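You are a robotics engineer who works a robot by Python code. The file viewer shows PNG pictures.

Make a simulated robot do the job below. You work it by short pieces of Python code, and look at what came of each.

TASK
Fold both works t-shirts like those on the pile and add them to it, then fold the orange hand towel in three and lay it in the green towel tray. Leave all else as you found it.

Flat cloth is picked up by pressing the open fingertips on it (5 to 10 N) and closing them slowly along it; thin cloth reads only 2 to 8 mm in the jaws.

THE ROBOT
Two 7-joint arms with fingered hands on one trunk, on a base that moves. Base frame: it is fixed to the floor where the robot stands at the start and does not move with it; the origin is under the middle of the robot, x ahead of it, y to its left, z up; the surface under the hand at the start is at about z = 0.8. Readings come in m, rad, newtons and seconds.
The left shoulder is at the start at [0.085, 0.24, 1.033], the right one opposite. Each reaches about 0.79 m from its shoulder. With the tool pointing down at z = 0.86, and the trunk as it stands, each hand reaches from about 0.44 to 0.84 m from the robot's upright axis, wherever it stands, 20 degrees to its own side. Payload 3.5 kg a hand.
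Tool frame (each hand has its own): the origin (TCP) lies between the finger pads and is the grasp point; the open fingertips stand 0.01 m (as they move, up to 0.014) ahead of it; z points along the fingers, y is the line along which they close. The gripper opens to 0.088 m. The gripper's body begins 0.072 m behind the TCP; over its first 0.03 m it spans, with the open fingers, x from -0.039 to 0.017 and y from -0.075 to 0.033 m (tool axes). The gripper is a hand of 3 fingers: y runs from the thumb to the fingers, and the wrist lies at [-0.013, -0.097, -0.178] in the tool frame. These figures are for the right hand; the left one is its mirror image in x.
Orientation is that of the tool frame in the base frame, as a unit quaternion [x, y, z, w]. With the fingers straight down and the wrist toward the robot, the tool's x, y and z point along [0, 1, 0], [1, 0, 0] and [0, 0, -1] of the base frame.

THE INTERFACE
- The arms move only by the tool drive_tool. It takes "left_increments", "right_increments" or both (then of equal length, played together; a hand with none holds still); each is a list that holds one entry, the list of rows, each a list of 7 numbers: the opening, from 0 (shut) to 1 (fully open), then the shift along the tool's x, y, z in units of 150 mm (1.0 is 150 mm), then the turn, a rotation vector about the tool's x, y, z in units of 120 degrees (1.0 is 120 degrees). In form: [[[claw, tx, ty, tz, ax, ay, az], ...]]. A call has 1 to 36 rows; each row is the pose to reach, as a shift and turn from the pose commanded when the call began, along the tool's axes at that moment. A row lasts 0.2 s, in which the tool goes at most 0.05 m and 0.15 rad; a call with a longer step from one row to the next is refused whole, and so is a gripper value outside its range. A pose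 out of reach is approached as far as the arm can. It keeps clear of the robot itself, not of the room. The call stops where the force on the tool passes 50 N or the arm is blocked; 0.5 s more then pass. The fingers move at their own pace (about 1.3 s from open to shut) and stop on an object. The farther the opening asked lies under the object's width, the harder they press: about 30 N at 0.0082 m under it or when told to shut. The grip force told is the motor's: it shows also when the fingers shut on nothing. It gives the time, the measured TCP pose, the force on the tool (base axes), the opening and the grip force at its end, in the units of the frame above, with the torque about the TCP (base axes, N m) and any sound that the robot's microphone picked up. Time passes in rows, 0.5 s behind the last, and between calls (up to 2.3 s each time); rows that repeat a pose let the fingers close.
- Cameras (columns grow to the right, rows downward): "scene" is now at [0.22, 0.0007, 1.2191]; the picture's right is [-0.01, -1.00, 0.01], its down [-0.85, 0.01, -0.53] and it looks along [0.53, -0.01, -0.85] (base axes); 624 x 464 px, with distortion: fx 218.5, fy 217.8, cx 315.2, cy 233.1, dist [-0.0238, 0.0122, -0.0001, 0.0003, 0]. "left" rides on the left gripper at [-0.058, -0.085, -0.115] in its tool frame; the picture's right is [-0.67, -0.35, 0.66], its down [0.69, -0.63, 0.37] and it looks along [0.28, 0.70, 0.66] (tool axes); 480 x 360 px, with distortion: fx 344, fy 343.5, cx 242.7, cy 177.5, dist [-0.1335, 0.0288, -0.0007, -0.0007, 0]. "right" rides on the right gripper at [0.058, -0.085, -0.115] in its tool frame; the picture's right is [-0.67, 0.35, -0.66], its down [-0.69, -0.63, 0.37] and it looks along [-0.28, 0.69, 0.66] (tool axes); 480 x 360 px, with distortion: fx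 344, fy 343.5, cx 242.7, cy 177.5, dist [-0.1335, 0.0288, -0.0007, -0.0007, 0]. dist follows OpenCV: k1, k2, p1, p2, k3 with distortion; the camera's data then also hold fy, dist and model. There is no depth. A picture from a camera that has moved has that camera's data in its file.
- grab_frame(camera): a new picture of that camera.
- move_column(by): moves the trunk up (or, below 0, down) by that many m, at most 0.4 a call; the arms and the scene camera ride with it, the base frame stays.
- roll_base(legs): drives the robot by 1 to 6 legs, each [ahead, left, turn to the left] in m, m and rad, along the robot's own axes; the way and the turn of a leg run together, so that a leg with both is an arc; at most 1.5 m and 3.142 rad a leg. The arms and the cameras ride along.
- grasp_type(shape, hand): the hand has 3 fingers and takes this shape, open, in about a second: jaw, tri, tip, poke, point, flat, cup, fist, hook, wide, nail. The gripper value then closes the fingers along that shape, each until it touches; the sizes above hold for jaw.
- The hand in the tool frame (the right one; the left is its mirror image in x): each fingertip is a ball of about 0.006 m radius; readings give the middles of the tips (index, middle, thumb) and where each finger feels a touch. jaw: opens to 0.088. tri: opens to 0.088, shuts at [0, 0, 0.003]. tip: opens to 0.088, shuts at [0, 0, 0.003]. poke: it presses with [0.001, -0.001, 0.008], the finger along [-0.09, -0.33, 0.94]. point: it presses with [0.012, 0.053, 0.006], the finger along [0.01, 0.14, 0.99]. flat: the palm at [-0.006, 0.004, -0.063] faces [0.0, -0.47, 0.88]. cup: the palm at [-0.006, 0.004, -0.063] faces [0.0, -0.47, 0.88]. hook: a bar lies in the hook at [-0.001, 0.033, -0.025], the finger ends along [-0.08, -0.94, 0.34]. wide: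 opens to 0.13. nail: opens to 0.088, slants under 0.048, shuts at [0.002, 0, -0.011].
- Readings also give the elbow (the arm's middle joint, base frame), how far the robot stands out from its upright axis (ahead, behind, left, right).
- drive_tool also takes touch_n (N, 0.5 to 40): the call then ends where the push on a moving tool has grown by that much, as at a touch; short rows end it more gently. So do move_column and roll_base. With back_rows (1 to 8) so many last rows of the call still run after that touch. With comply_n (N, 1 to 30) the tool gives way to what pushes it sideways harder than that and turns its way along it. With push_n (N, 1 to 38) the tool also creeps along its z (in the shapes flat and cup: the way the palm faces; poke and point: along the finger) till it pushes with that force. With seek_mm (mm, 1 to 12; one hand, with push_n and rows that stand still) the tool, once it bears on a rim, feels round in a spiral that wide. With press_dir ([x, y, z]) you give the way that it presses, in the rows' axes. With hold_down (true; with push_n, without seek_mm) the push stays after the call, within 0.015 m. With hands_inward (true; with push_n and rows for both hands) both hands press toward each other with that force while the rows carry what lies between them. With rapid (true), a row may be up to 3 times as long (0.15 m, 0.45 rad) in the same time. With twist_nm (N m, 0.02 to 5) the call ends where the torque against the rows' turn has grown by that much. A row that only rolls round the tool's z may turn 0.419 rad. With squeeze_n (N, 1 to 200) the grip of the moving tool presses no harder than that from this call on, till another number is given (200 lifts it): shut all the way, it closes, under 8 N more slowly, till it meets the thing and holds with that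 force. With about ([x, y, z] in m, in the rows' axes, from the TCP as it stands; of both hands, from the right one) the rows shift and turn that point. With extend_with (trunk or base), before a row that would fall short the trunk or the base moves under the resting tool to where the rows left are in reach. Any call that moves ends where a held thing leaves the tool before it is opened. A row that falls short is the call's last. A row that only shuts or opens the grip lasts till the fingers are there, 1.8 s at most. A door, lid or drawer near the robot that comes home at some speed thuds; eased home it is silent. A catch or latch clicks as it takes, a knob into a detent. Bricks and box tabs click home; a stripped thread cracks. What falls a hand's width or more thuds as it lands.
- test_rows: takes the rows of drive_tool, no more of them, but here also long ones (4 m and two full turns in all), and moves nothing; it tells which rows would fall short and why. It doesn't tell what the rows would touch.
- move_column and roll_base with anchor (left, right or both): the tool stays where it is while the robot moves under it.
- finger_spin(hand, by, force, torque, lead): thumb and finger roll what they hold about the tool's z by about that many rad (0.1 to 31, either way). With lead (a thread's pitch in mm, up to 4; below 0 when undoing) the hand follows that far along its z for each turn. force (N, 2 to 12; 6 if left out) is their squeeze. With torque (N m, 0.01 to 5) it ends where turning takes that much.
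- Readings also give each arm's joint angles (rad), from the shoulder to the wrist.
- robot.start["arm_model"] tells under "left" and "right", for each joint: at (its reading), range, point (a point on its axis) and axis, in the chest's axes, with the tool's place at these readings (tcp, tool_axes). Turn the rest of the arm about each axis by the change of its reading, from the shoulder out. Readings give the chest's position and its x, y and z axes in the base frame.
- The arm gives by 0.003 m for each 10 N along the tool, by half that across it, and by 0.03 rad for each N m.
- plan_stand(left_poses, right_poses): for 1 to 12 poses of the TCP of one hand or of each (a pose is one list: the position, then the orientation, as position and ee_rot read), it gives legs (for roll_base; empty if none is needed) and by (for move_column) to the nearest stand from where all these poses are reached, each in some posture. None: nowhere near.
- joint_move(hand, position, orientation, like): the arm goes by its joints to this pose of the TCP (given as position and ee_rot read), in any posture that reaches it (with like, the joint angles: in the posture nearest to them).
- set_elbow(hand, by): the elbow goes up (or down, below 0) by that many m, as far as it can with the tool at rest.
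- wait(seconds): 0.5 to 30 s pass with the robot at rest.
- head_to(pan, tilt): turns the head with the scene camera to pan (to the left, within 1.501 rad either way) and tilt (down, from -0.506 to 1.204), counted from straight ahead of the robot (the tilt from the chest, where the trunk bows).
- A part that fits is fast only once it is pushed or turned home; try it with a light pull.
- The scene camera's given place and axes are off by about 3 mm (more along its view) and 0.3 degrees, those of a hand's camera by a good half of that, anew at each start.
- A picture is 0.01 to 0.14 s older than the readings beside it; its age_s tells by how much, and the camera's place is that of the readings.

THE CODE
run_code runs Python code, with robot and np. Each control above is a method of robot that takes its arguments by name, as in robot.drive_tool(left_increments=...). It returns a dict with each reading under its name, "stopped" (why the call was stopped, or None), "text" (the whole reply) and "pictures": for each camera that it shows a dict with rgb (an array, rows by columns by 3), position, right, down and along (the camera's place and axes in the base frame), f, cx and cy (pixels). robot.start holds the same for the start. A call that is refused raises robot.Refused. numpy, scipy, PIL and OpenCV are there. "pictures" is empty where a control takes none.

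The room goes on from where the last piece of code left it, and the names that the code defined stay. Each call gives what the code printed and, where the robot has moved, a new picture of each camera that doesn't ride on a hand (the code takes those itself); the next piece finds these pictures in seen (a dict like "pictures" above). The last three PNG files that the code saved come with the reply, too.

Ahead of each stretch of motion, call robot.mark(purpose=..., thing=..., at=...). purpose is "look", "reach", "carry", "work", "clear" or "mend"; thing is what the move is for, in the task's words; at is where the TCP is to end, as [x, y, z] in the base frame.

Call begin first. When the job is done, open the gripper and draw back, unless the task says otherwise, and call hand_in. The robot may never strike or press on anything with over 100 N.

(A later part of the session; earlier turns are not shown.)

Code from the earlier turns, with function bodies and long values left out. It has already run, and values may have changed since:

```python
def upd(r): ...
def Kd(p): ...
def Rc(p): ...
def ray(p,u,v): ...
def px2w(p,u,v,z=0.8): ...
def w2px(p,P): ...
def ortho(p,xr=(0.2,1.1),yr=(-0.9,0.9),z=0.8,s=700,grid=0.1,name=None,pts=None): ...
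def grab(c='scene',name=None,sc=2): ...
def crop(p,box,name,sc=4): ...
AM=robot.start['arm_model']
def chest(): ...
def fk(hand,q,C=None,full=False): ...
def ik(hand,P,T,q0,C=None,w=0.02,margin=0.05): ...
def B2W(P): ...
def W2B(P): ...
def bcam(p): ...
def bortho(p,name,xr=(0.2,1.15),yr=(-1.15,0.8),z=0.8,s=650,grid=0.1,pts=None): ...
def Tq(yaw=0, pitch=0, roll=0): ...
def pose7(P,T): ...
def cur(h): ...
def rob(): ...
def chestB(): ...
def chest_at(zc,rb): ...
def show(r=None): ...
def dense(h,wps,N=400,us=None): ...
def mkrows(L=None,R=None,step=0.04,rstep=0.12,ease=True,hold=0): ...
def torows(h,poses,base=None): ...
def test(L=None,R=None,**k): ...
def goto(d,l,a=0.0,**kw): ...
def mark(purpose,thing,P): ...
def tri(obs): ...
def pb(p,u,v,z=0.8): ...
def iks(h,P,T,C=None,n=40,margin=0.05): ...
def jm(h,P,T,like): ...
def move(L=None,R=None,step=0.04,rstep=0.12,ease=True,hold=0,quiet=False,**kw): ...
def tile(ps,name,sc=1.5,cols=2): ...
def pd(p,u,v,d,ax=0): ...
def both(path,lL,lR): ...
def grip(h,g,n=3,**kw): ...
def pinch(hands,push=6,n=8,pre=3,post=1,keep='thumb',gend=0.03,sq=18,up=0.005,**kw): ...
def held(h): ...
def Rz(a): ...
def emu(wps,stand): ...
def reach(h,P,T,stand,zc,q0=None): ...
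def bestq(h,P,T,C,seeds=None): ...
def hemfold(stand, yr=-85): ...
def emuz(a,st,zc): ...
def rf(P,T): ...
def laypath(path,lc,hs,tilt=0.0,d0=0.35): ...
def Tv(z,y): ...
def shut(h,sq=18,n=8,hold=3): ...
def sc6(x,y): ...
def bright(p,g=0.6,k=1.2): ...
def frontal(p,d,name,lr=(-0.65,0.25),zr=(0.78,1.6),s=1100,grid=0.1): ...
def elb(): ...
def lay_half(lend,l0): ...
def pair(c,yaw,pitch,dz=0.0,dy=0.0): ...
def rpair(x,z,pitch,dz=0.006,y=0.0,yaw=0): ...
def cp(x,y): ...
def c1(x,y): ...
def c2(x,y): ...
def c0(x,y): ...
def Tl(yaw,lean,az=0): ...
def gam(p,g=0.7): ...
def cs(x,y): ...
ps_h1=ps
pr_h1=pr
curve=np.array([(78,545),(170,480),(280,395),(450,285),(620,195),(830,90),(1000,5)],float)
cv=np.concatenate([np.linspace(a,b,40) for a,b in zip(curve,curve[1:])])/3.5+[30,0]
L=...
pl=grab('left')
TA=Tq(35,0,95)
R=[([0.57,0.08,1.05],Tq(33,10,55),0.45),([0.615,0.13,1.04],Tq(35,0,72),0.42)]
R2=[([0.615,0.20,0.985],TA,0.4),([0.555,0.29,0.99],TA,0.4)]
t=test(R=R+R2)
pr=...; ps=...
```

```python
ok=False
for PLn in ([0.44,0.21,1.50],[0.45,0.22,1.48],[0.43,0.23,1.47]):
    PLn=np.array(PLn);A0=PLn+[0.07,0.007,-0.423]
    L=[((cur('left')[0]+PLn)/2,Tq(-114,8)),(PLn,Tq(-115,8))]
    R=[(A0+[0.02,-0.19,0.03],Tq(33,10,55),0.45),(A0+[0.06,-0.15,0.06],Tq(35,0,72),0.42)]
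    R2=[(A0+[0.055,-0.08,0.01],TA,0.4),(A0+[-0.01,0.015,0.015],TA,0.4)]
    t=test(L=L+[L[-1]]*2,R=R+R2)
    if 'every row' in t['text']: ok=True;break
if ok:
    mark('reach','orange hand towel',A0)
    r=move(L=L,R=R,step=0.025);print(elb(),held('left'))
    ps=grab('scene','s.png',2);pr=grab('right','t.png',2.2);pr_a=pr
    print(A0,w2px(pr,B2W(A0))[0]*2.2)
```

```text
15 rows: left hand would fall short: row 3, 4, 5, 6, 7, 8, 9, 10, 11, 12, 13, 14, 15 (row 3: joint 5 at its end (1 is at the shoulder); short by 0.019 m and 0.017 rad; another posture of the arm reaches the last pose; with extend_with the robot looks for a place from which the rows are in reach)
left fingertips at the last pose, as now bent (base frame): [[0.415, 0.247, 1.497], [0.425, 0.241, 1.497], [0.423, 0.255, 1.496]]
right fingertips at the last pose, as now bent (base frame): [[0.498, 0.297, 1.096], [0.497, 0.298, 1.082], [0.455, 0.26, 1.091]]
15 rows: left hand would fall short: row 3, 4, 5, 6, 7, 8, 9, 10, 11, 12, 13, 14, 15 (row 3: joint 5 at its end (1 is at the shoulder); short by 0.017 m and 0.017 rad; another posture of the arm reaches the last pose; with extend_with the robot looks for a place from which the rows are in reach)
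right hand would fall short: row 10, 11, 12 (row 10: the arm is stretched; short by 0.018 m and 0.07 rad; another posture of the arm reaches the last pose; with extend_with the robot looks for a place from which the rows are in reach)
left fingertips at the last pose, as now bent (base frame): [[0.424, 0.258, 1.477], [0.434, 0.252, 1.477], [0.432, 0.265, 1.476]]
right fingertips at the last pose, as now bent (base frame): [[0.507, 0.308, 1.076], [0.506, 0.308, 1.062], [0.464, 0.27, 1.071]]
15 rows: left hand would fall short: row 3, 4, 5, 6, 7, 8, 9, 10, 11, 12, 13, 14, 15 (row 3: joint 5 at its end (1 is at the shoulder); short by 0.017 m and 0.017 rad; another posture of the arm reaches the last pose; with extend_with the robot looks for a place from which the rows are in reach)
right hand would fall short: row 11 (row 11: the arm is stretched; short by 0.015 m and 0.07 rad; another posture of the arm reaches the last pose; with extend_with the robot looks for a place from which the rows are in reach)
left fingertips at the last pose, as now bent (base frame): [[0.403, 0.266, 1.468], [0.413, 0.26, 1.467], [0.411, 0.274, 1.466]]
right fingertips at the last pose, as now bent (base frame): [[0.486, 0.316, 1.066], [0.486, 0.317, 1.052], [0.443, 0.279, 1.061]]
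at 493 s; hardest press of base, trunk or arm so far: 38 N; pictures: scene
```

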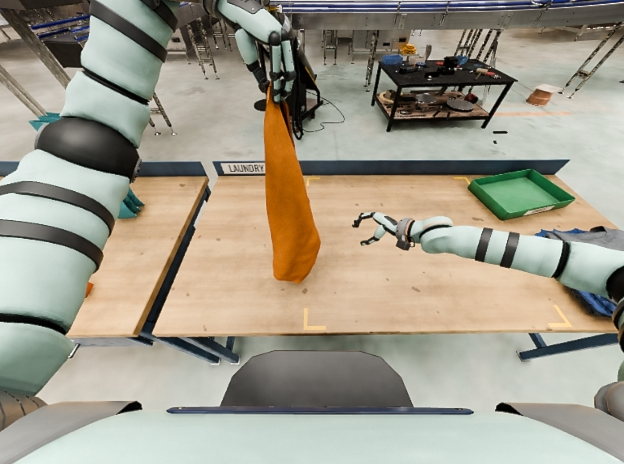

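```python
def qtest(L=None,R=None,**k):
    o=mkrows(L,R,**k);n=len(next(iter(o.values())))
    idx=np.unique(np.linspace(0,n-1,min(n,36)).round().astype(int))
    r=robot.test_rows(**{h+'_increments':[torows(h,[v[i] for i in idx])] for h,v in o.items()})
    return 'every row' in r['text'], r['text'].split('\n')[0][:170]
for PLn in ([0.44,0.20,1.49],[0.43,0.15,1.48]):
    for ypr in [(-115,25,0),(-115,40,0),(-115,20,20),(-110,15,10),(-105,15,0),(-120,35,15)]:
        print(PLn,ypr,qtest(L=[(np.array(PLn),Tq(*ypr))]))
```

```text
[0.44, 0.2, 1.49] (-115, 25, 0) (True, 'every row is in reach')
[0.44, 0.2, 1.49] (-115, 40, 0) (True, 'every row is in reach')
[0.44, 0.2, 1.49] (-115, 20, 20) (True, 'every row is in reach')
[0.44, 0.2, 1.49] (-110, 15, 10) (True, 'every row is in reach')
[0.44, 0.2, 1.49] (-105, 15, 0) (True, 'every row is in reach')
[0.44, 0.2, 1.49] (-120, 35, 15) (True, 'every row is in reach')
[0.43, 0.15, 1.48] (-115, 25, 0) (True, 'every row is in reach')
[0.43, 0.15, 1.48] (-115, 40, 0) (True, 'every row is in reach')
[0.43, 0.15, 1.48] (-115, 20, 20) (True, 'every row is in reach')
[0.43, 0.15, 1.48] (-110, 15, 10) (True, 'every row is in reach')
[0.43, 0.15, 1.48] (-105, 15, 0) (True, 'every row is in reach')
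[0.43, 0.15, 1.48] (-120, 35, 15) (True, 'every row is in reach')
at 493 s; hardest press of base, trunk or arm so far: 38 N; pictures: scene
```

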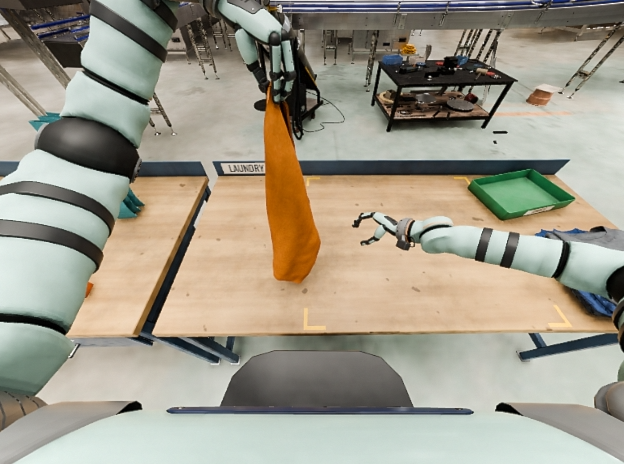

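```python
PLn=np.array([0.43,0.19,1.49])
best=None
for ypr in [(-115,25,0),(-125,30,0),(-135,32,0),(-145,35,0)]:
    o=qtest(L=[((cur('left')[0]+PLn)/2,Tq((ypr[0]-113)/2,25)),(PLn,Tq(*ypr))]);print(ypr,o)
    if o[0]: best=ypr
rot=np.radians(best[0]+113);A0=PLn+Rz(rot)@np.array([0.07,0.007,-0.423]);yA=35+np.degrees(rot)
L=[((cur('left')[0]+PLn)/2,Tq((best[0]-113)/2,25)),(PLn,Tq(*best))]
TA=Tq(yA,0,92)
R=[(A0+Rz(rot)@np.array([0.03,-0.17,0.02]),Tq(yA,10,55),0.45),(A0+Rz(rot)@np.array([0.06,-0.13,0.06]),Tq(yA,0,70),0.42)]
R2=[(A0+Rz(rot)@np.array([0.05,-0.07,0.01]),TA,0.4),(A0+Rz(rot)@np.array([-0.01,0.015,0.015]),TA,0.4)]
o=qtest(L=L+[L[-1]]*2,R=R+R2);print(best,A0,o)
if o[0]:
    mark('reach','orange hand towel',A0)
    r=move(L=L,R=R,step=0.025);print(elb(),held('left'))
    ps=grab('scene','s.png',2);pr=grab('right','t.png',2.2);pr_a=pr
    print(A0,w2px(pr,B2W(A0))[0]*2.2)
```

```text
(-115, 25, 0) (True, 'every row is in reach')
(-125, 30, 0) (False, 'left hand would fall short: row 2, 3, 4, 5, 6, 7 (row 2: joint 5 at its end (1 is at the shoulder); short by 0.016 m and 0.07 rad; another posture of the arm reaches the ')
(-135, 32, 0) (False, 'left hand would fall short: row 1, 2, 3, 4, 5, 6, 7 (row 1: joint 5 at its end (1 is at the shoulder); short by 0.004 m and 0.035 rad; another posture of the arm reaches ')
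(-145, 35, 0) (False, 'left hand would fall short: row 1, 2, 3, 4, 5, 6, 7, 8 (row 1: joint 5 at its end (1 is at the shoulder); short by 0.006 m and 0.035 rad; another posture of the arm reach')
(-115, 25, 0) [0.5002 0.1946 1.067 ] (True, 'every row is in reach')
t=495.0 stopped=None rob=[ 0.0403  0.2113 -0.0113] chestz=1.332 out=[0.587, 0.259, 0.312, 0.446]
 left: P=[0.4311 0.1894 1.4906] z=[-0.18 -0.38 -0.91] y=[-0.38 -0.82  0.42] w=0.0 ff=17.6 F=[0.5, -0.1, -0.1] q=[1.581, 0.384, -0.222, 1.21, 2.747, -2.161, 0.206]
 right: P=[0.5562 0.0633 1.1268] z=[-0.52  0.78 -0.35] y=[ 0.84  0.55 -0.  ] w=0.0376 ff=0.0 F=[-0.2, 0.7, -0.3] q=[1.499, 0.829, -2.201, 1.07, 0.274, 1.339, 1.874]
  >> left joints allow a turn about the tool's z of: [0.175, -2.618]
  >> right joints allow a turn about the tool's z of: [0.873, -0.698]
  >> hardest press of base, trunk or arm so far: 38 N
  >> stops so far: 1
[[0.374, 0.451, 1.387], [0.338, -0.163, 1.355]] left: w=0.0 ff=17.6 gap=0.0107 tips=[[-0.005, 0.0015, 0.0026], [0.0069, 0.0035, 0.0042], [0.0, -0.0082, 0.0026]]
[0.5002 0.1946 1.067 ] [273.7145 586.5492]
at 496 s; hardest press of base, trunk or arm so far: 38 N; pictures: scene, s.png, t.png
```

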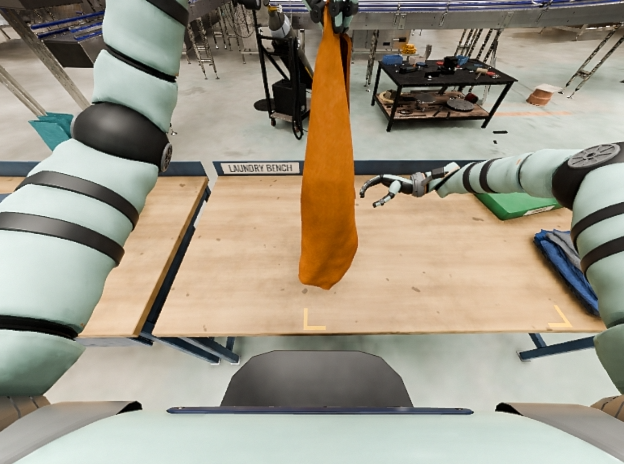

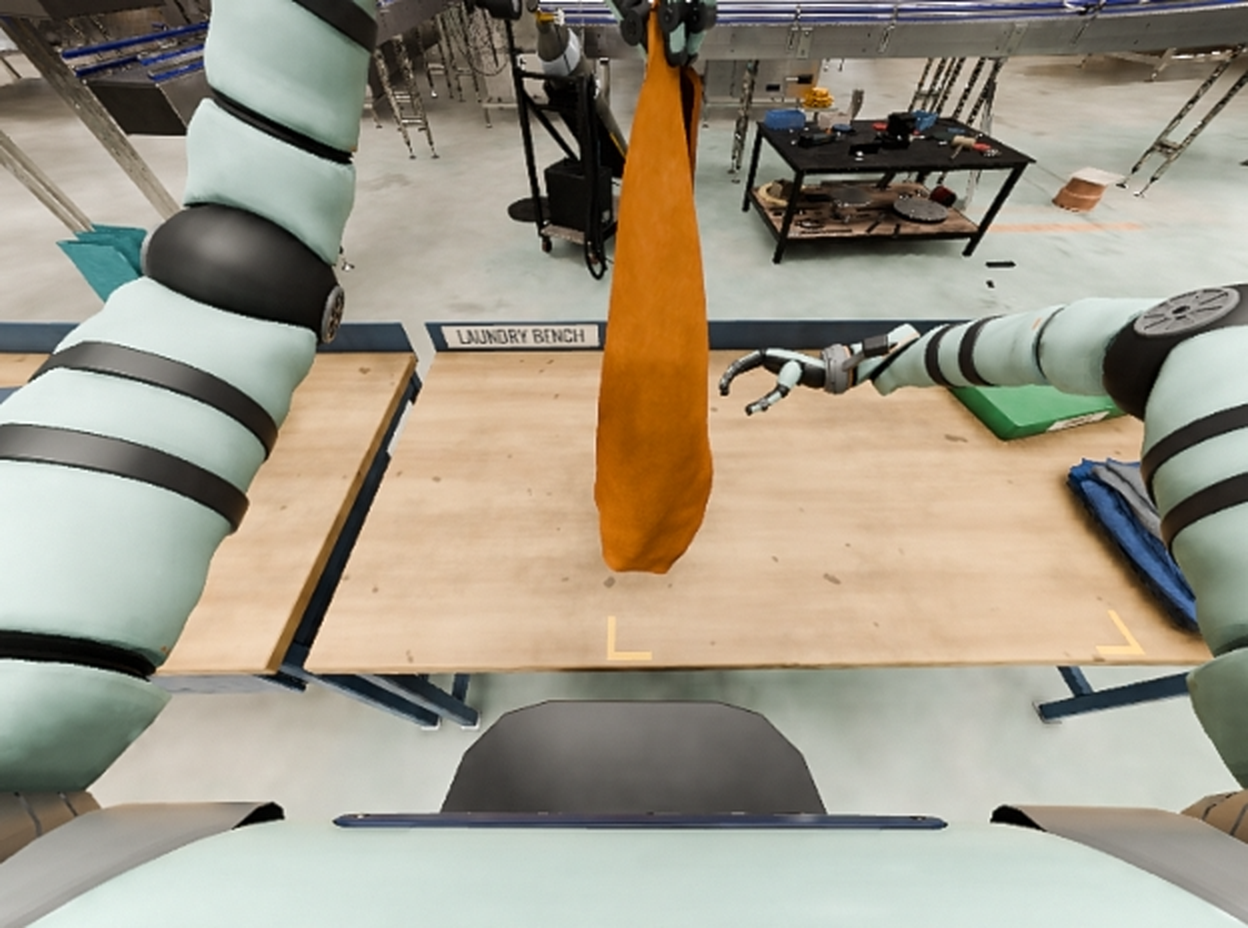

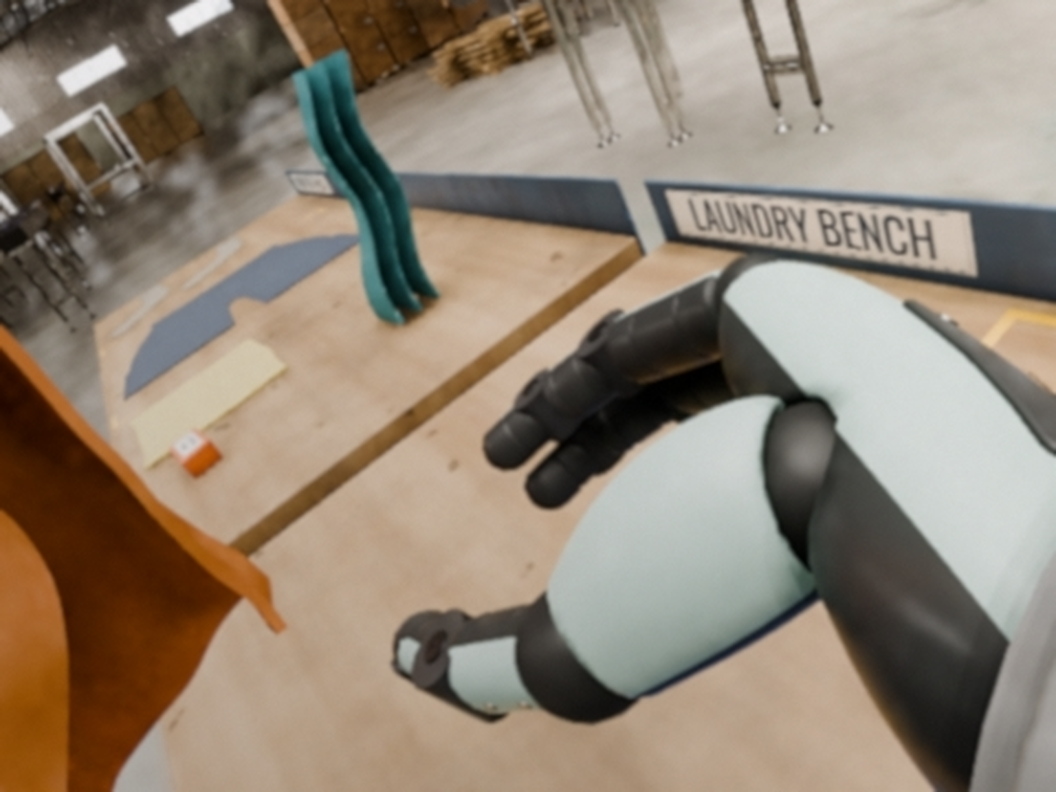

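```python
TA=Tq(25,0,85)
R=[(np.array([0.527,0.115,1.075]),TA,0.42)]
o=qtest(R=R);print(o)
if o[0]:
    r=move(R=R,step=0.025);print(elb(),held('left'))
    ps=grab('scene','s.png',2);pr=grab('right','t.png',2.2);pr_b=pr
```

```text
(True, 'every row is in reach')
t=500.5 stopped=None rob=[ 0.0403  0.2113 -0.0113] chestz=1.332 out=[0.551, 0.259, 0.311, 0.451]
 left: P=[0.4312 0.1894 1.4904] z=[-0.18 -0.38 -0.91] y=[-0.38 -0.82  0.42] w=0.0 ff=18.2 F=[-0.5, -0.2, -0.4] q=[1.581, 0.384, -0.222, 1.21, 2.747, -2.162, 0.206]
 right: P=[0.5282 0.1161 1.0745] z=[-0.42  0.9  -0.09] y=[0.91 0.42 0.  ] w=0.0375 ff=0.1 F=[0.0, -0.5, 0.3] q=[1.274, 0.777, -2.04, 1.185, 0.532, 1.215, 1.758]
  >> right joints allow a turn about the tool's z of: [1.047, -0.698]
  >> hardest press of base, trunk or arm so far: 38 N
  >> stops so far: 1
[[0.374, 0.451, 1.387], [0.332, -0.167, 1.29]] left: w=0.0 ff=18.2 gap=0.0107 tips=[[-0.005, 0.0015, 0.0026], [0.0069, 0.0035, 0.0042], [0.0, -0.0082, 0.0026]]
at 502 s; hardest press of base, trunk or arm so far: 38 N; pictures: scene, s.png, t.png
```

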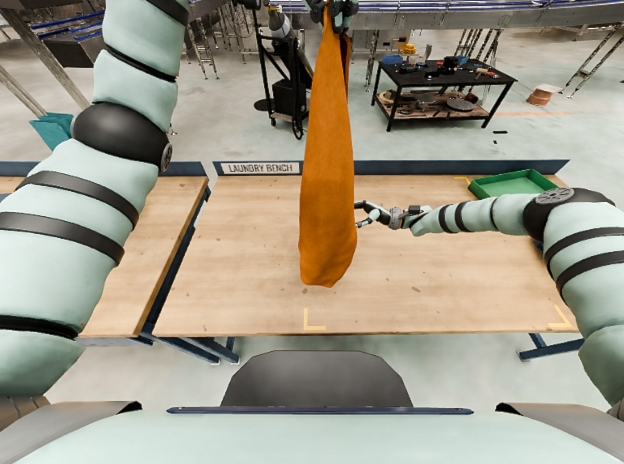

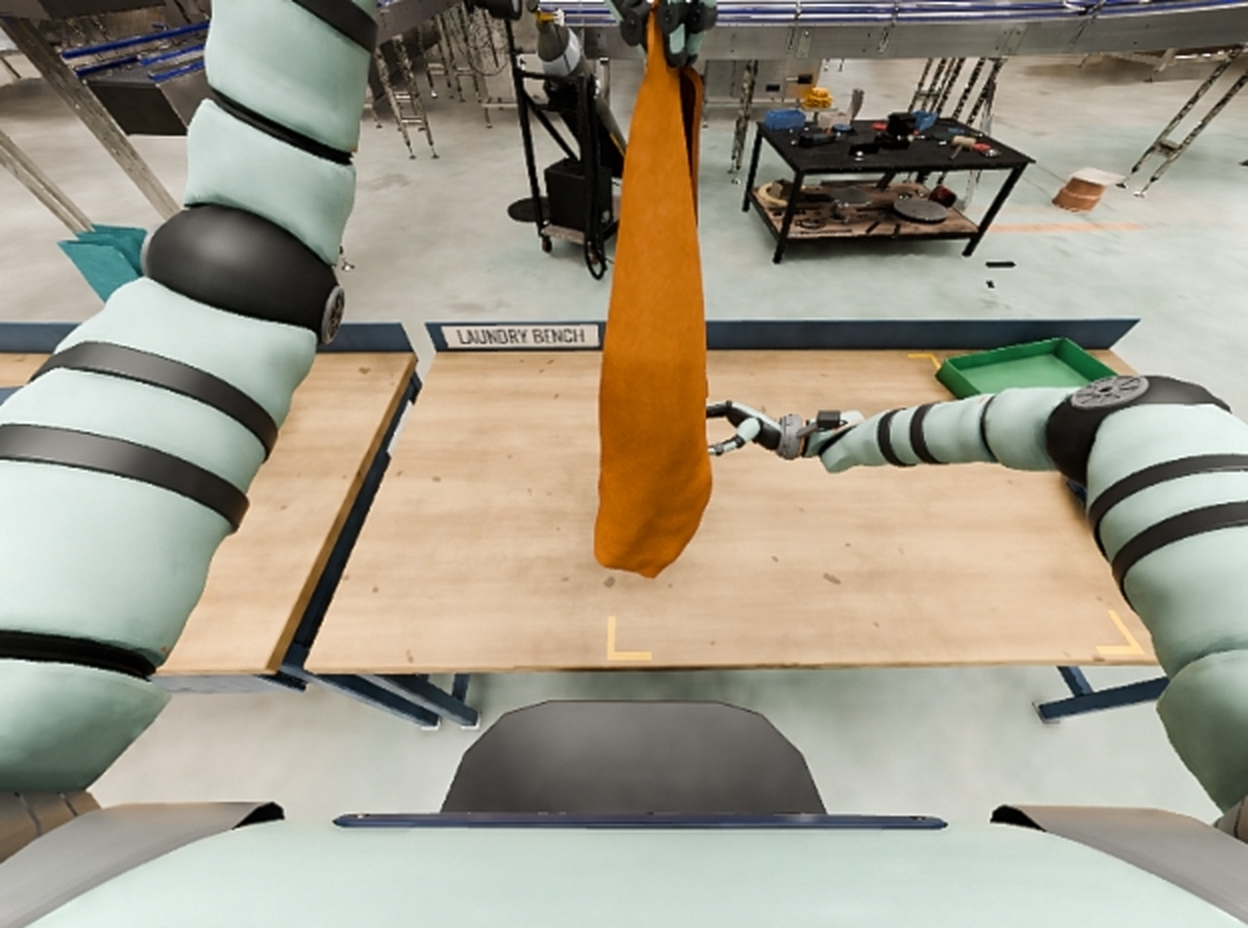

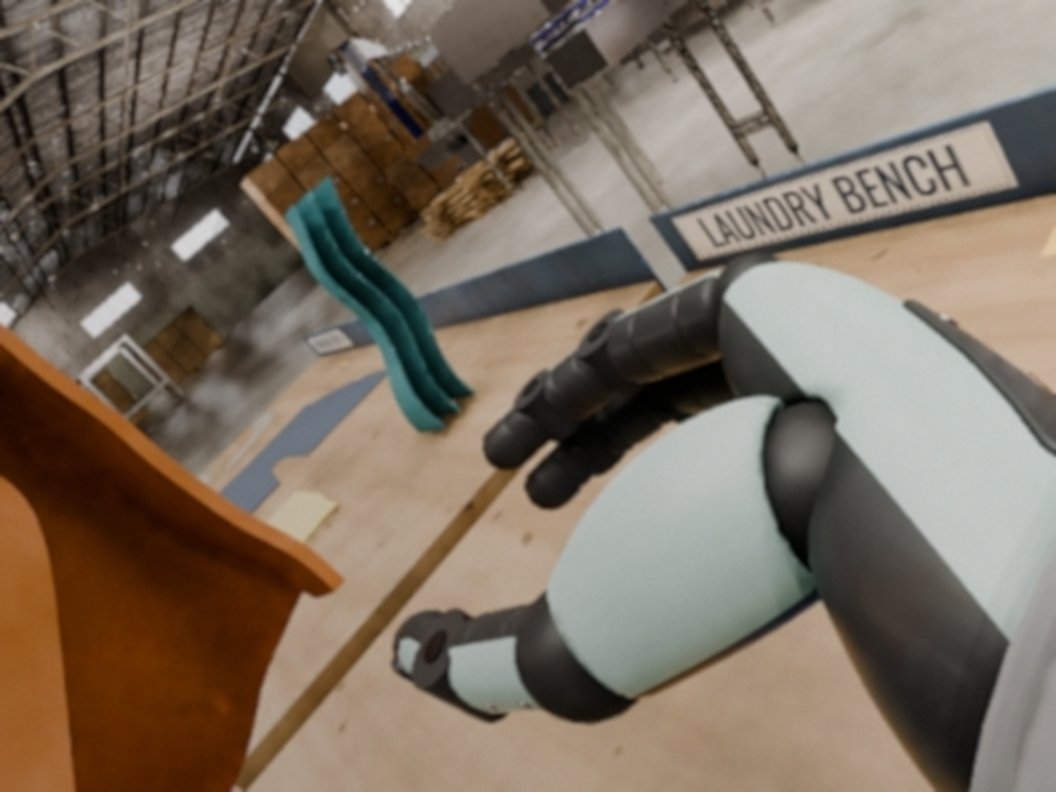

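```python
A1,e=tri([(pr_a,280/2.2,630/2.2),(pr_b,338/2.2,583/2.2)]);print(A1,e,np.linalg.norm(A1-cur('left')[0]))
pr_c=grab('right')
def corner_px(p):
    a=p['rgb'].astype(int);m=(a[...,0]-a[...,2]>85)&(a[...,2]<75);m[:,200:]=0;m[:120]=0
    ys,xs=np.nonzero(m);i=np.argmax(xs+0.3*ys);return xs[i],ys[i]
print(corner_px(pr_a),corner_px(pr_b),corner_px(pr_c))
for i in range(3): print(corner_px(grab('right')))
cam=W2B(pr_c['position']);print(cam)
for ll in (0.16,0.18,0.2,0.22):
    u,v=corner_px(pr_c);dr=W2B(np.array(pr_c['position'])+ray(pr_c,u,v))-cam;P=cam+dr*(ll-cam[1])/dr[1];print(P,np.linalg.norm(P-cur('left')[0]))
```

```text
[0.5006 0.1432 1.0845] [0.7, 1.0] 0.414410593778373
(np.int64(198), np.int64(183)) (np.int64(155), np.int64(263)) (np.int64(155), np.int64(301))
(np.int64(151), np.int64(263))
(np.int64(151), np.int64(263))
(np.int64(151), np.int64(263))
[ 0.498 -0.019  1.143]
[0.4878 0.16   1.0639] 0.43128832550738083
[0.4866 0.18   1.055 ] 0.439008266723338
[0.4855 0.2    1.0462] 0.4476671689176974
[0.4844 0.22   1.0373] 0.4572116876732603
at 502 s; hardest press of base, trunk or arm so far: 38 N; pictures: none, as the robot has not moved
```

```python
pr_c=grab('right','t.png',2.2)
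u,v=151,263
for ll in (0.14,0.15,0.16,0.18,0.2):
    dr=W2B(np.array(pr_c['position'])+ray(pr_c,u,v))-cam;P=cam+dr*(ll-cam[1])/dr[1];print(P,np.linalg.norm(P-cur('left')[0]))
ps=grab('scene');crop(gam(ps),(280,150,400,300),'c.png',7)
```

```text
[0.5008 0.14   1.087 ] 0.41233971337281367
[0.501  0.15   1.0835] 0.4147471483809454
[0.5011 0.16   1.0799] 0.41741015456329883
[0.5015 0.18   1.0729] 0.4234831327779848
[0.5018 0.2    1.0659] 0.4305162239324693
at 502 s; hardest press of base, trunk or arm so far: 38 N; pictures: t.png, c.png
```

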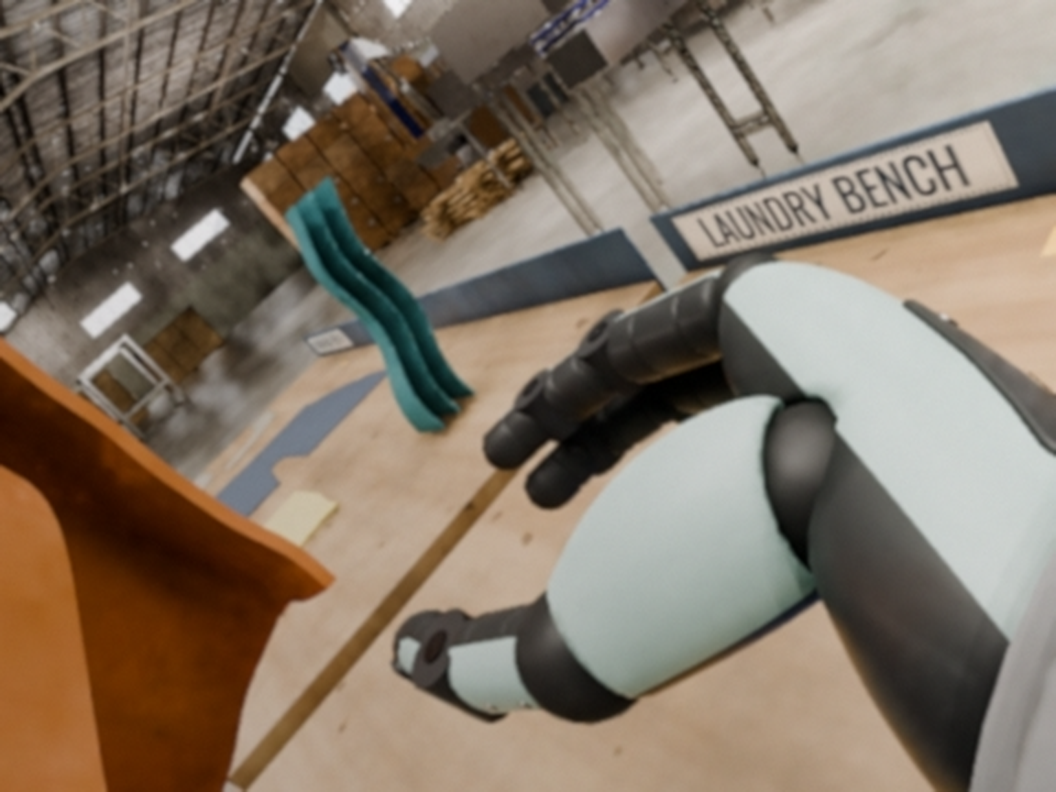

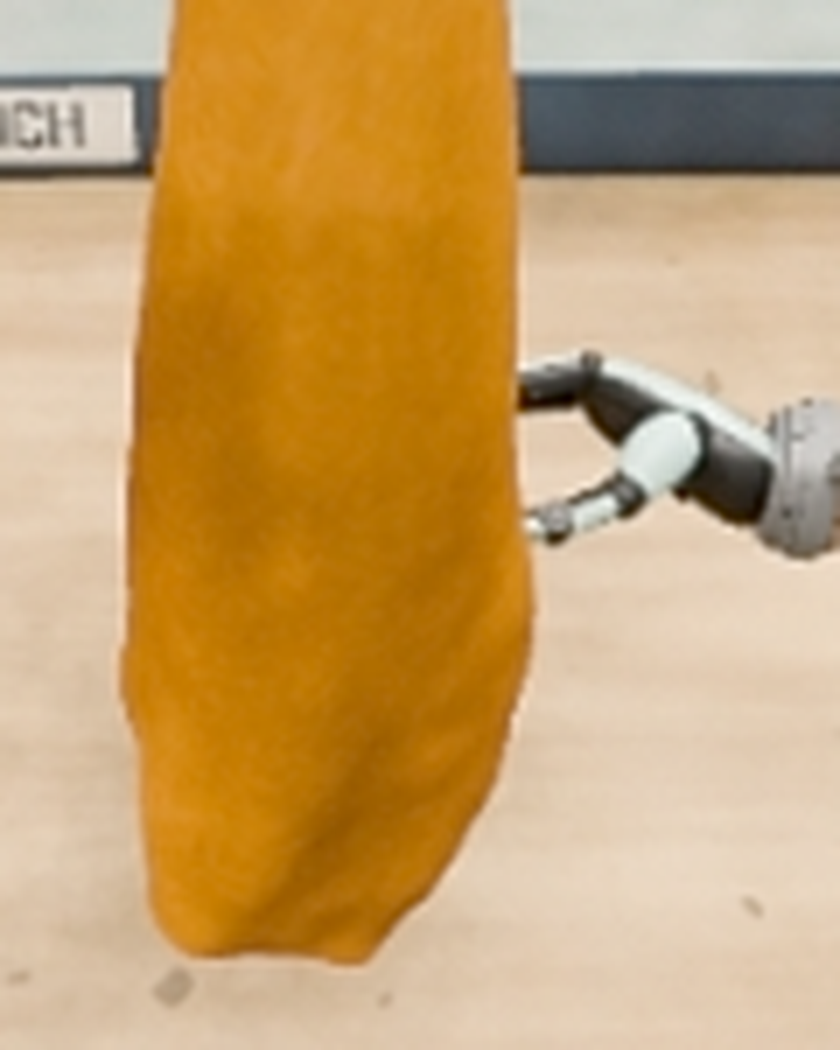

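```python
TA=Tq(18,0,85)
R=[(np.array([0.504,0.122,1.082]),Tq(20,0,85),0.42),(np.array([0.497,0.168,1.085]),TA,0.42)]
o=qtest(R=R);print(o)
if o[0]:
    mark('reach','orange hand towel',R[-1][0])
    r=move(R=R,step=0.015);print(elb(),held('left'))
    ps=grab('scene');pr=grab('right','t.png',2.2);pr_d=pr
```

```text
(True, 'every row is in reach')
t=504.1 stopped=None rob=[ 0.0403  0.2113 -0.0113] chestz=1.335 out=[0.528, 0.259, 0.312, 0.47]
 left: P=[0.4308 0.1897 1.4906] z=[-0.18 -0.38 -0.91] y=[-0.38 -0.82  0.42] w=0.0 ff=18.3 F=[-0.5, 0.0, -1.9] q=[1.574, 0.384, -0.222, 1.215, 2.745, -2.161, 0.204]
 right: P=[0.4968 0.1687 1.0848] z=[-0.31  0.95 -0.08] y=[0.95 0.31 0.  ] w=0.0375 ff=0.0 F=[-0.4, 0.2, 0.4] q=[1.244, 0.841, -1.923, 1.524, 0.871, 0.869, 1.539]
  >> right joints allow a turn about the tool's z of: [1.047, -1.396]
  >> hardest press of base, trunk or arm so far: 38 N
  >> stops so far: 1
[[0.374, 0.451, 1.387], [0.324, -0.184, 1.294]] left: w=0.0 ff=18.3 gap=0.0107 tips=[[-0.005, 0.0015, 0.0026], [0.0069, 0.0035, 0.0042], [0.0, -0.0082, 0.0026]]
at 504 s; hardest press of base, trunk or arm so far: 38 N; pictures: scene, t.png
```

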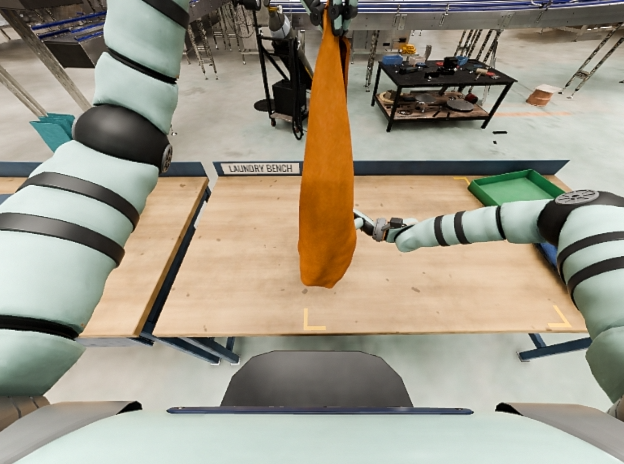

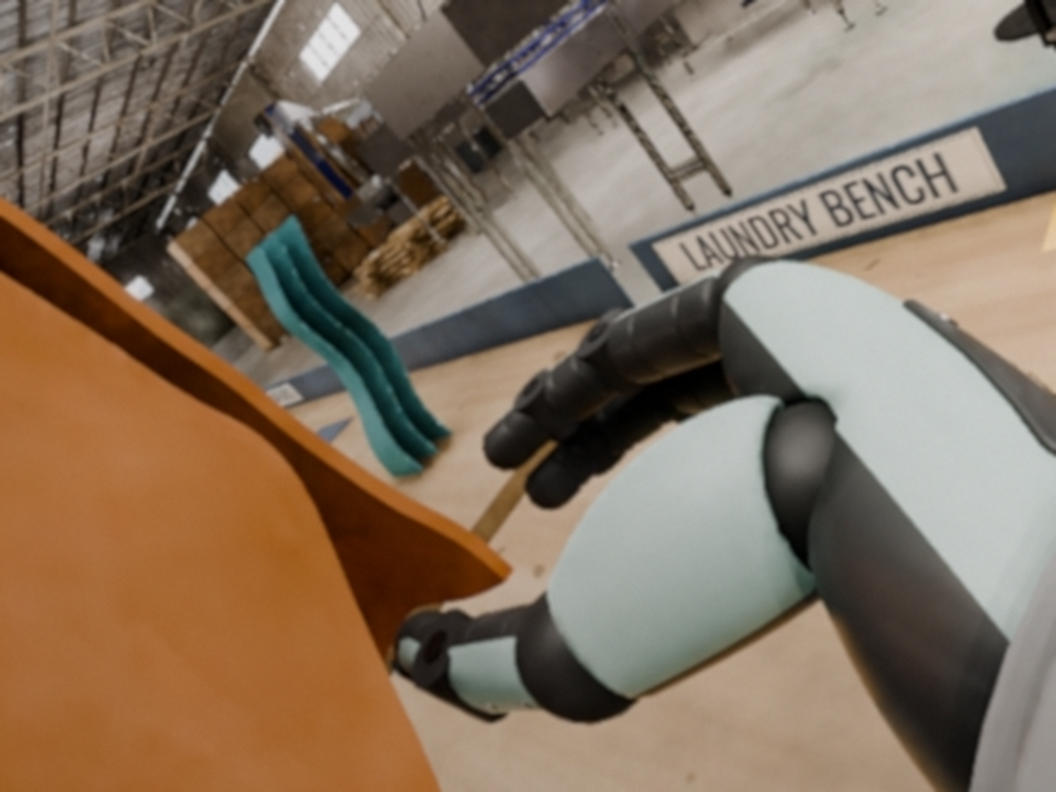

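```python
A2,e=tri([(pr_c,332/2.2,579/2.2),(pr_d,511/2.2,571/2.2)]);print(A2,e,np.linalg.norm(A2-cur('left')[0]))
E2,e=tri([(pr_c,290/2.2,602/2.2),(pr_d,440/2.2,601/2.2)]);print(E2,e)
PG=A2+np.array([-0.003,0.027,0.010]);print(PG,cur('right')[0])
if np.linalg.norm(PG-cur('right')[0])<0.05:
    r=move(R=[(PG,TA,0.40)],step=0.012)
    pr_e=grab('right')
    mark('work','orange hand towel',PG)
    shut('right',18)
    pr=grab('right');tile([pr_e,pr],'t.png',sc=1.6)
```

```text
[0.5002 0.1907 1.0669] [4.0, 4.8] 0.42930121070861527
[0.4878 0.2124 1.0652] [2.2, 2.6]
[0.4972 0.2177 1.0769] [0.4968 0.1687 1.0848]
t=507.1 stopped=None rob=[ 0.0403  0.2113 -0.0113] chestz=1.335 out=[0.528, 0.259, 0.312, 0.443]
 left: P=[0.4307 0.1889 1.4894] z=[-0.18 -0.38 -0.91] y=[-0.38 -0.82  0.42] w=0.0 ff=18.3 F=[0.3, -0.2, -0.2] q=[1.574, 0.384, -0.222, 1.216, 2.745, -2.161, 0.204]
 right: P=[0.4958 0.2182 1.0774] z=[-0.31  0.95 -0.08] y=[0.95 0.31 0.  ] w=0.0359 ff=0.1 F=[-0.5, -0.1, -0.1] q=[1.216, 0.733, -1.861, 1.491, 0.96, 0.775, 1.492]
  >> right joints allow a turn about the tool's z of: [1.047, -1.222]
  >> hardest press of base, trunk or arm so far: 38 N
  >> stops so far: 1
right: w=0.0054 ff=18.2 gap=0.0118 tips=[[0.0012, 0.009, 0.0022], [-0.009, 0.0047, 0.001], [-0.0018, -0.0049, 0.0012]] None
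at 511 s; hardest press of base, trunk or arm so far: 38 N; pictures: scene, t.png
```

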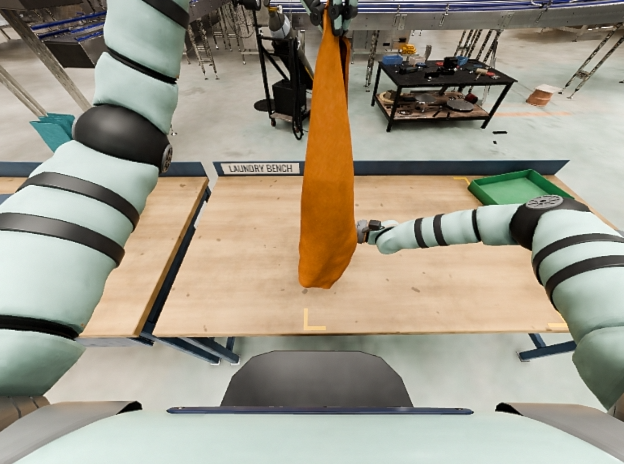

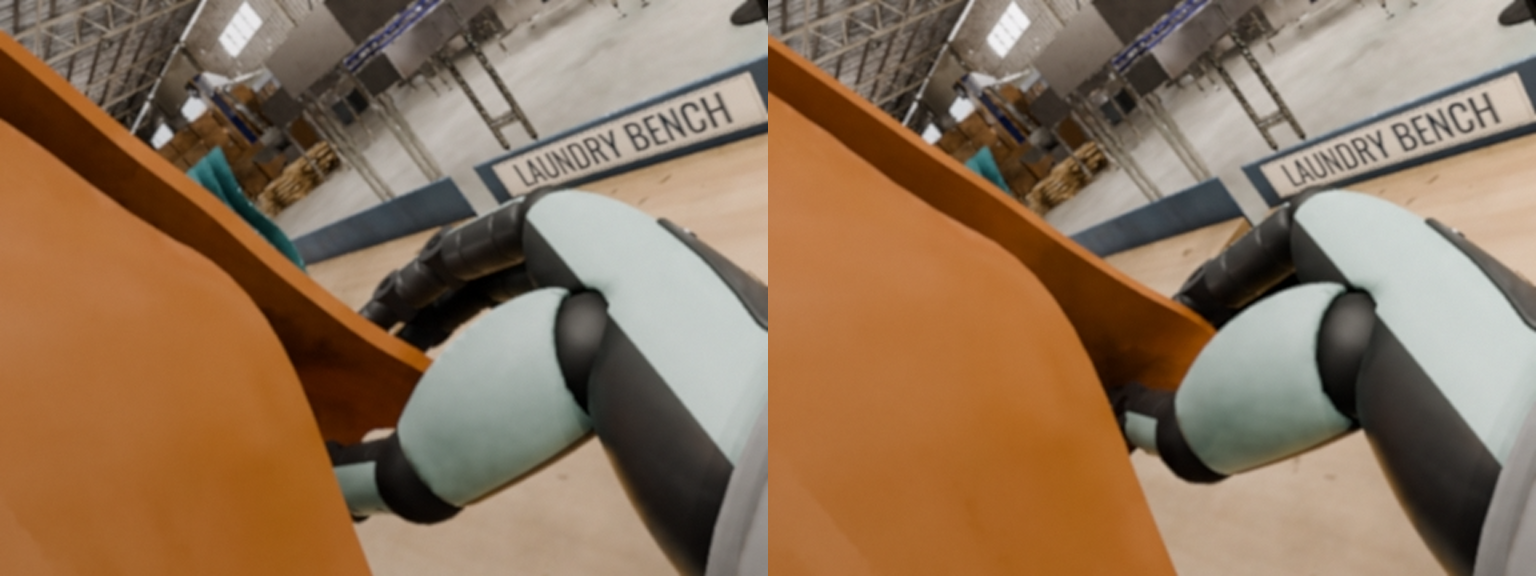

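```python
PL0,TL0=cur('left');PR0,TR0=cur('right')
def spread(TLs,TRs,cend=(0.545,0.09,1.21),dist=0.405):
    c0=(PL0+PR0)/2;u0=(PR0-PL0)/np.linalg.norm(PR0-PL0);L=[];R=[]
    for s,TLk,TRk in zip((1/3,2/3,1),TLs,TRs):
        u=u0*np.sin((1-s)*1.41)+np.array([1,0,0])*np.sin(s*1.41);u/=np.linalg.norm(u)
        c=c0+(np.array(cend)-c0)*s;L.append((c-u*dist/2,TLk));R.append((c+u*dist/2,TRk))
    return L,R
def Ty(yaw,z):
    return Tv(z,[np.cos(np.radians(yaw)),np.sin(np.radians(yaw)),0])
TRs=[Tq(25,5,60),Tq(35,15,30),Tq(45,22,-5)]
for nm,TLs in {'a':[Tq(-115,25),Tq(-120,25),Tq(-130,25)],
               'b':[Tq(-115,30,10),Tq(-125,30,20),Tq(-145,25,25)],
               'c':[Ty(-115,[0,-0.5,-0.86]),Ty(-130,[0.15,-0.55,-0.8]),Ty(-160,[0.3,-0.55,-0.78])],
               'd':[Ty(-115,[0,-0.55,-0.83]),Ty(-140,[0.2,-0.65,-0.72]),Ty(-190,[0.45,-0.6,-0.66])]}.items():
    L,R=spread(TLs,TRs);print(nm,qtest(L=L,R=R,step=0.03))
print([x[0].round(3) for x in L],[x[0].round(3) for x in R])
```

```text
a (True, 'every row is in reach')
b (True, 'every row is in reach')
c (True, 'every row is in reach')
d (True, 'every row is in reach')
[array([0.372, 0.154, 1.422]), array([0.337, 0.121, 1.326]), array([0.342, 0.09 , 1.21 ])] [array([0.609, 0.177, 1.095]), array([0.698, 0.134, 1.143]), array([0.748, 0.09 , 1.21 ])]
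at 511 s; hardest press of base, trunk or arm so far: 38 N; pictures: scene
```

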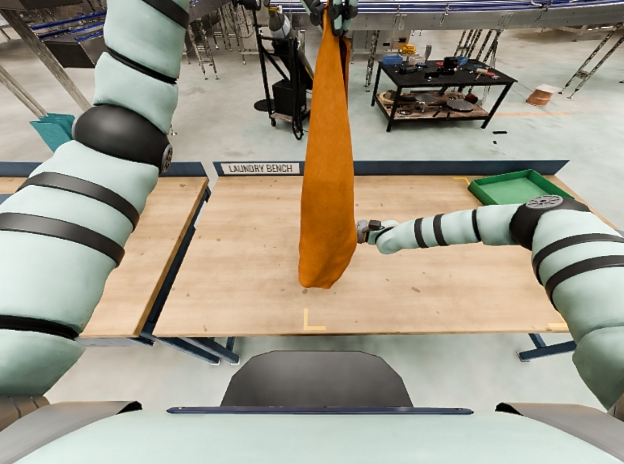

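```python
opts={'d':[Ty(-115,[0,-0.55,-0.83]),Ty(-140,[0.2,-0.65,-0.72]),Ty(-190,[0.45,-0.6,-0.66])],
      'e':[Ty(-125,[0.05,-0.55,-0.83]),Ty(-165,[0.3,-0.6,-0.74]),Ty(-215,[0.5,-0.52,-0.69])]}
for nm,TLs in opts.items():
    for l0 in (0.09,0.03):
        L,R=spread(TLs,TRs,cend=(0.545,l0,1.21))
        L2=L+[(np.array([0.30,l0+0.12,0.995]),TLs[-1])];R2=R+[(np.array([0.705,l0+0.12,0.995]),Tq(35,28,-5))]
        print(nm,l0,qtest(L=L,R=R,step=0.03),qtest(L=L2,R=R2,step=0.03))
```

```text
d 0.09 (True, 'every row is in reach') (True, 'every row is in reach')
d 0.03 (True, 'every row is in reach') (True, 'every row is in reach')
e 0.09 (True, 'every row is in reach') (True, 'every row is in reach')
e 0.03 (True, 'every row is in reach') (True, 'every row is in reach')
at 511 s; hardest press of base, trunk or arm so far: 38 N; pictures: scene
```

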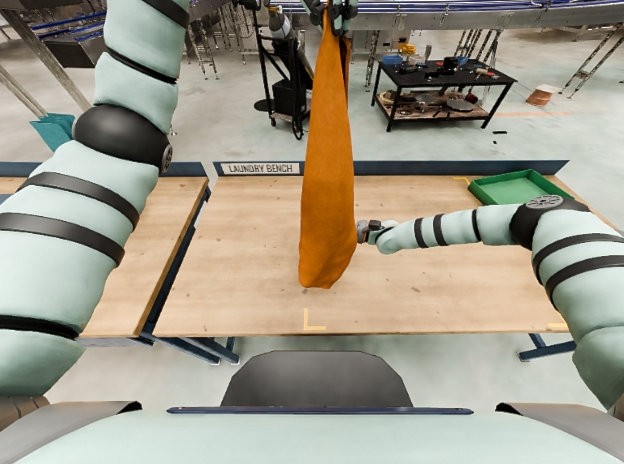

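```python
L,R=spread(opts['e'],TRs,cend=(0.545,0.03,1.21),dist=0.408)
mark('work','orange hand towel',R[-1][0])
r=move(L=L,R=R,step=0.025,rstep=0.1);print(elb());print(held('left'));print(held('right'))
ps=grab('scene','s.png',2);pl=grab('left');pr=grab('right');tile([pl,pr],'t.png',sc=1.5)
```

```text
t=517.4 stopped=None rob=[ 0.0403  0.2113 -0.0113] chestz=1.335 out=[0.741, 0.259, 0.309, 0.384]
 left: P=[0.3421 0.0281 1.2107] z=[ 0.5  -0.52 -0.69] y=[-0.66  0.29 -0.7 ] w=0.0 ff=18.2 F=[0.2, -0.2, -0.5] q=[1.536, 0.082, -1.023, 1.707, 2.063, -1.965, -1.218]
 right: P=[0.7505 0.03   1.2095] z=[ 0.32  0.2  -0.93] y=[0.63 0.68 0.37] w=0.0053 ff=17.8 F=[-0.1, -0.3, -0.9] q=[1.73, 0.689, -2.164, 0.749, 0.099, 0.649, 1.595]
  >> left joints allow a turn about the tool's z of: [3.142, -2.269]
  >> right joints allow a turn about the tool's z of: [0.698, -0.175]
  >> hardest press of base, trunk or arm so far: 38 N
  >> stops so far: 1
[[0.362, 0.358, 1.328], [0.358, -0.103, 1.411]]
left: w=0.0 ff=18.2 gap=0.0110 tips=[[-0.005, 0.0015, 0.0026], [0.0065, 0.0029, 0.0037], [0.0002, -0.0088, 0.0021]]
right: w=0.0053 ff=17.8 gap=0.0129 tips=[[0.0012, 0.009, 0.0022], [-0.0088, 0.0059, 0.0005], [-0.0006, -0.0055, 0.002]]
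at 519 s; hardest press of base, trunk or arm so far: 38 N; pictures: scene, s.png, t.png
```

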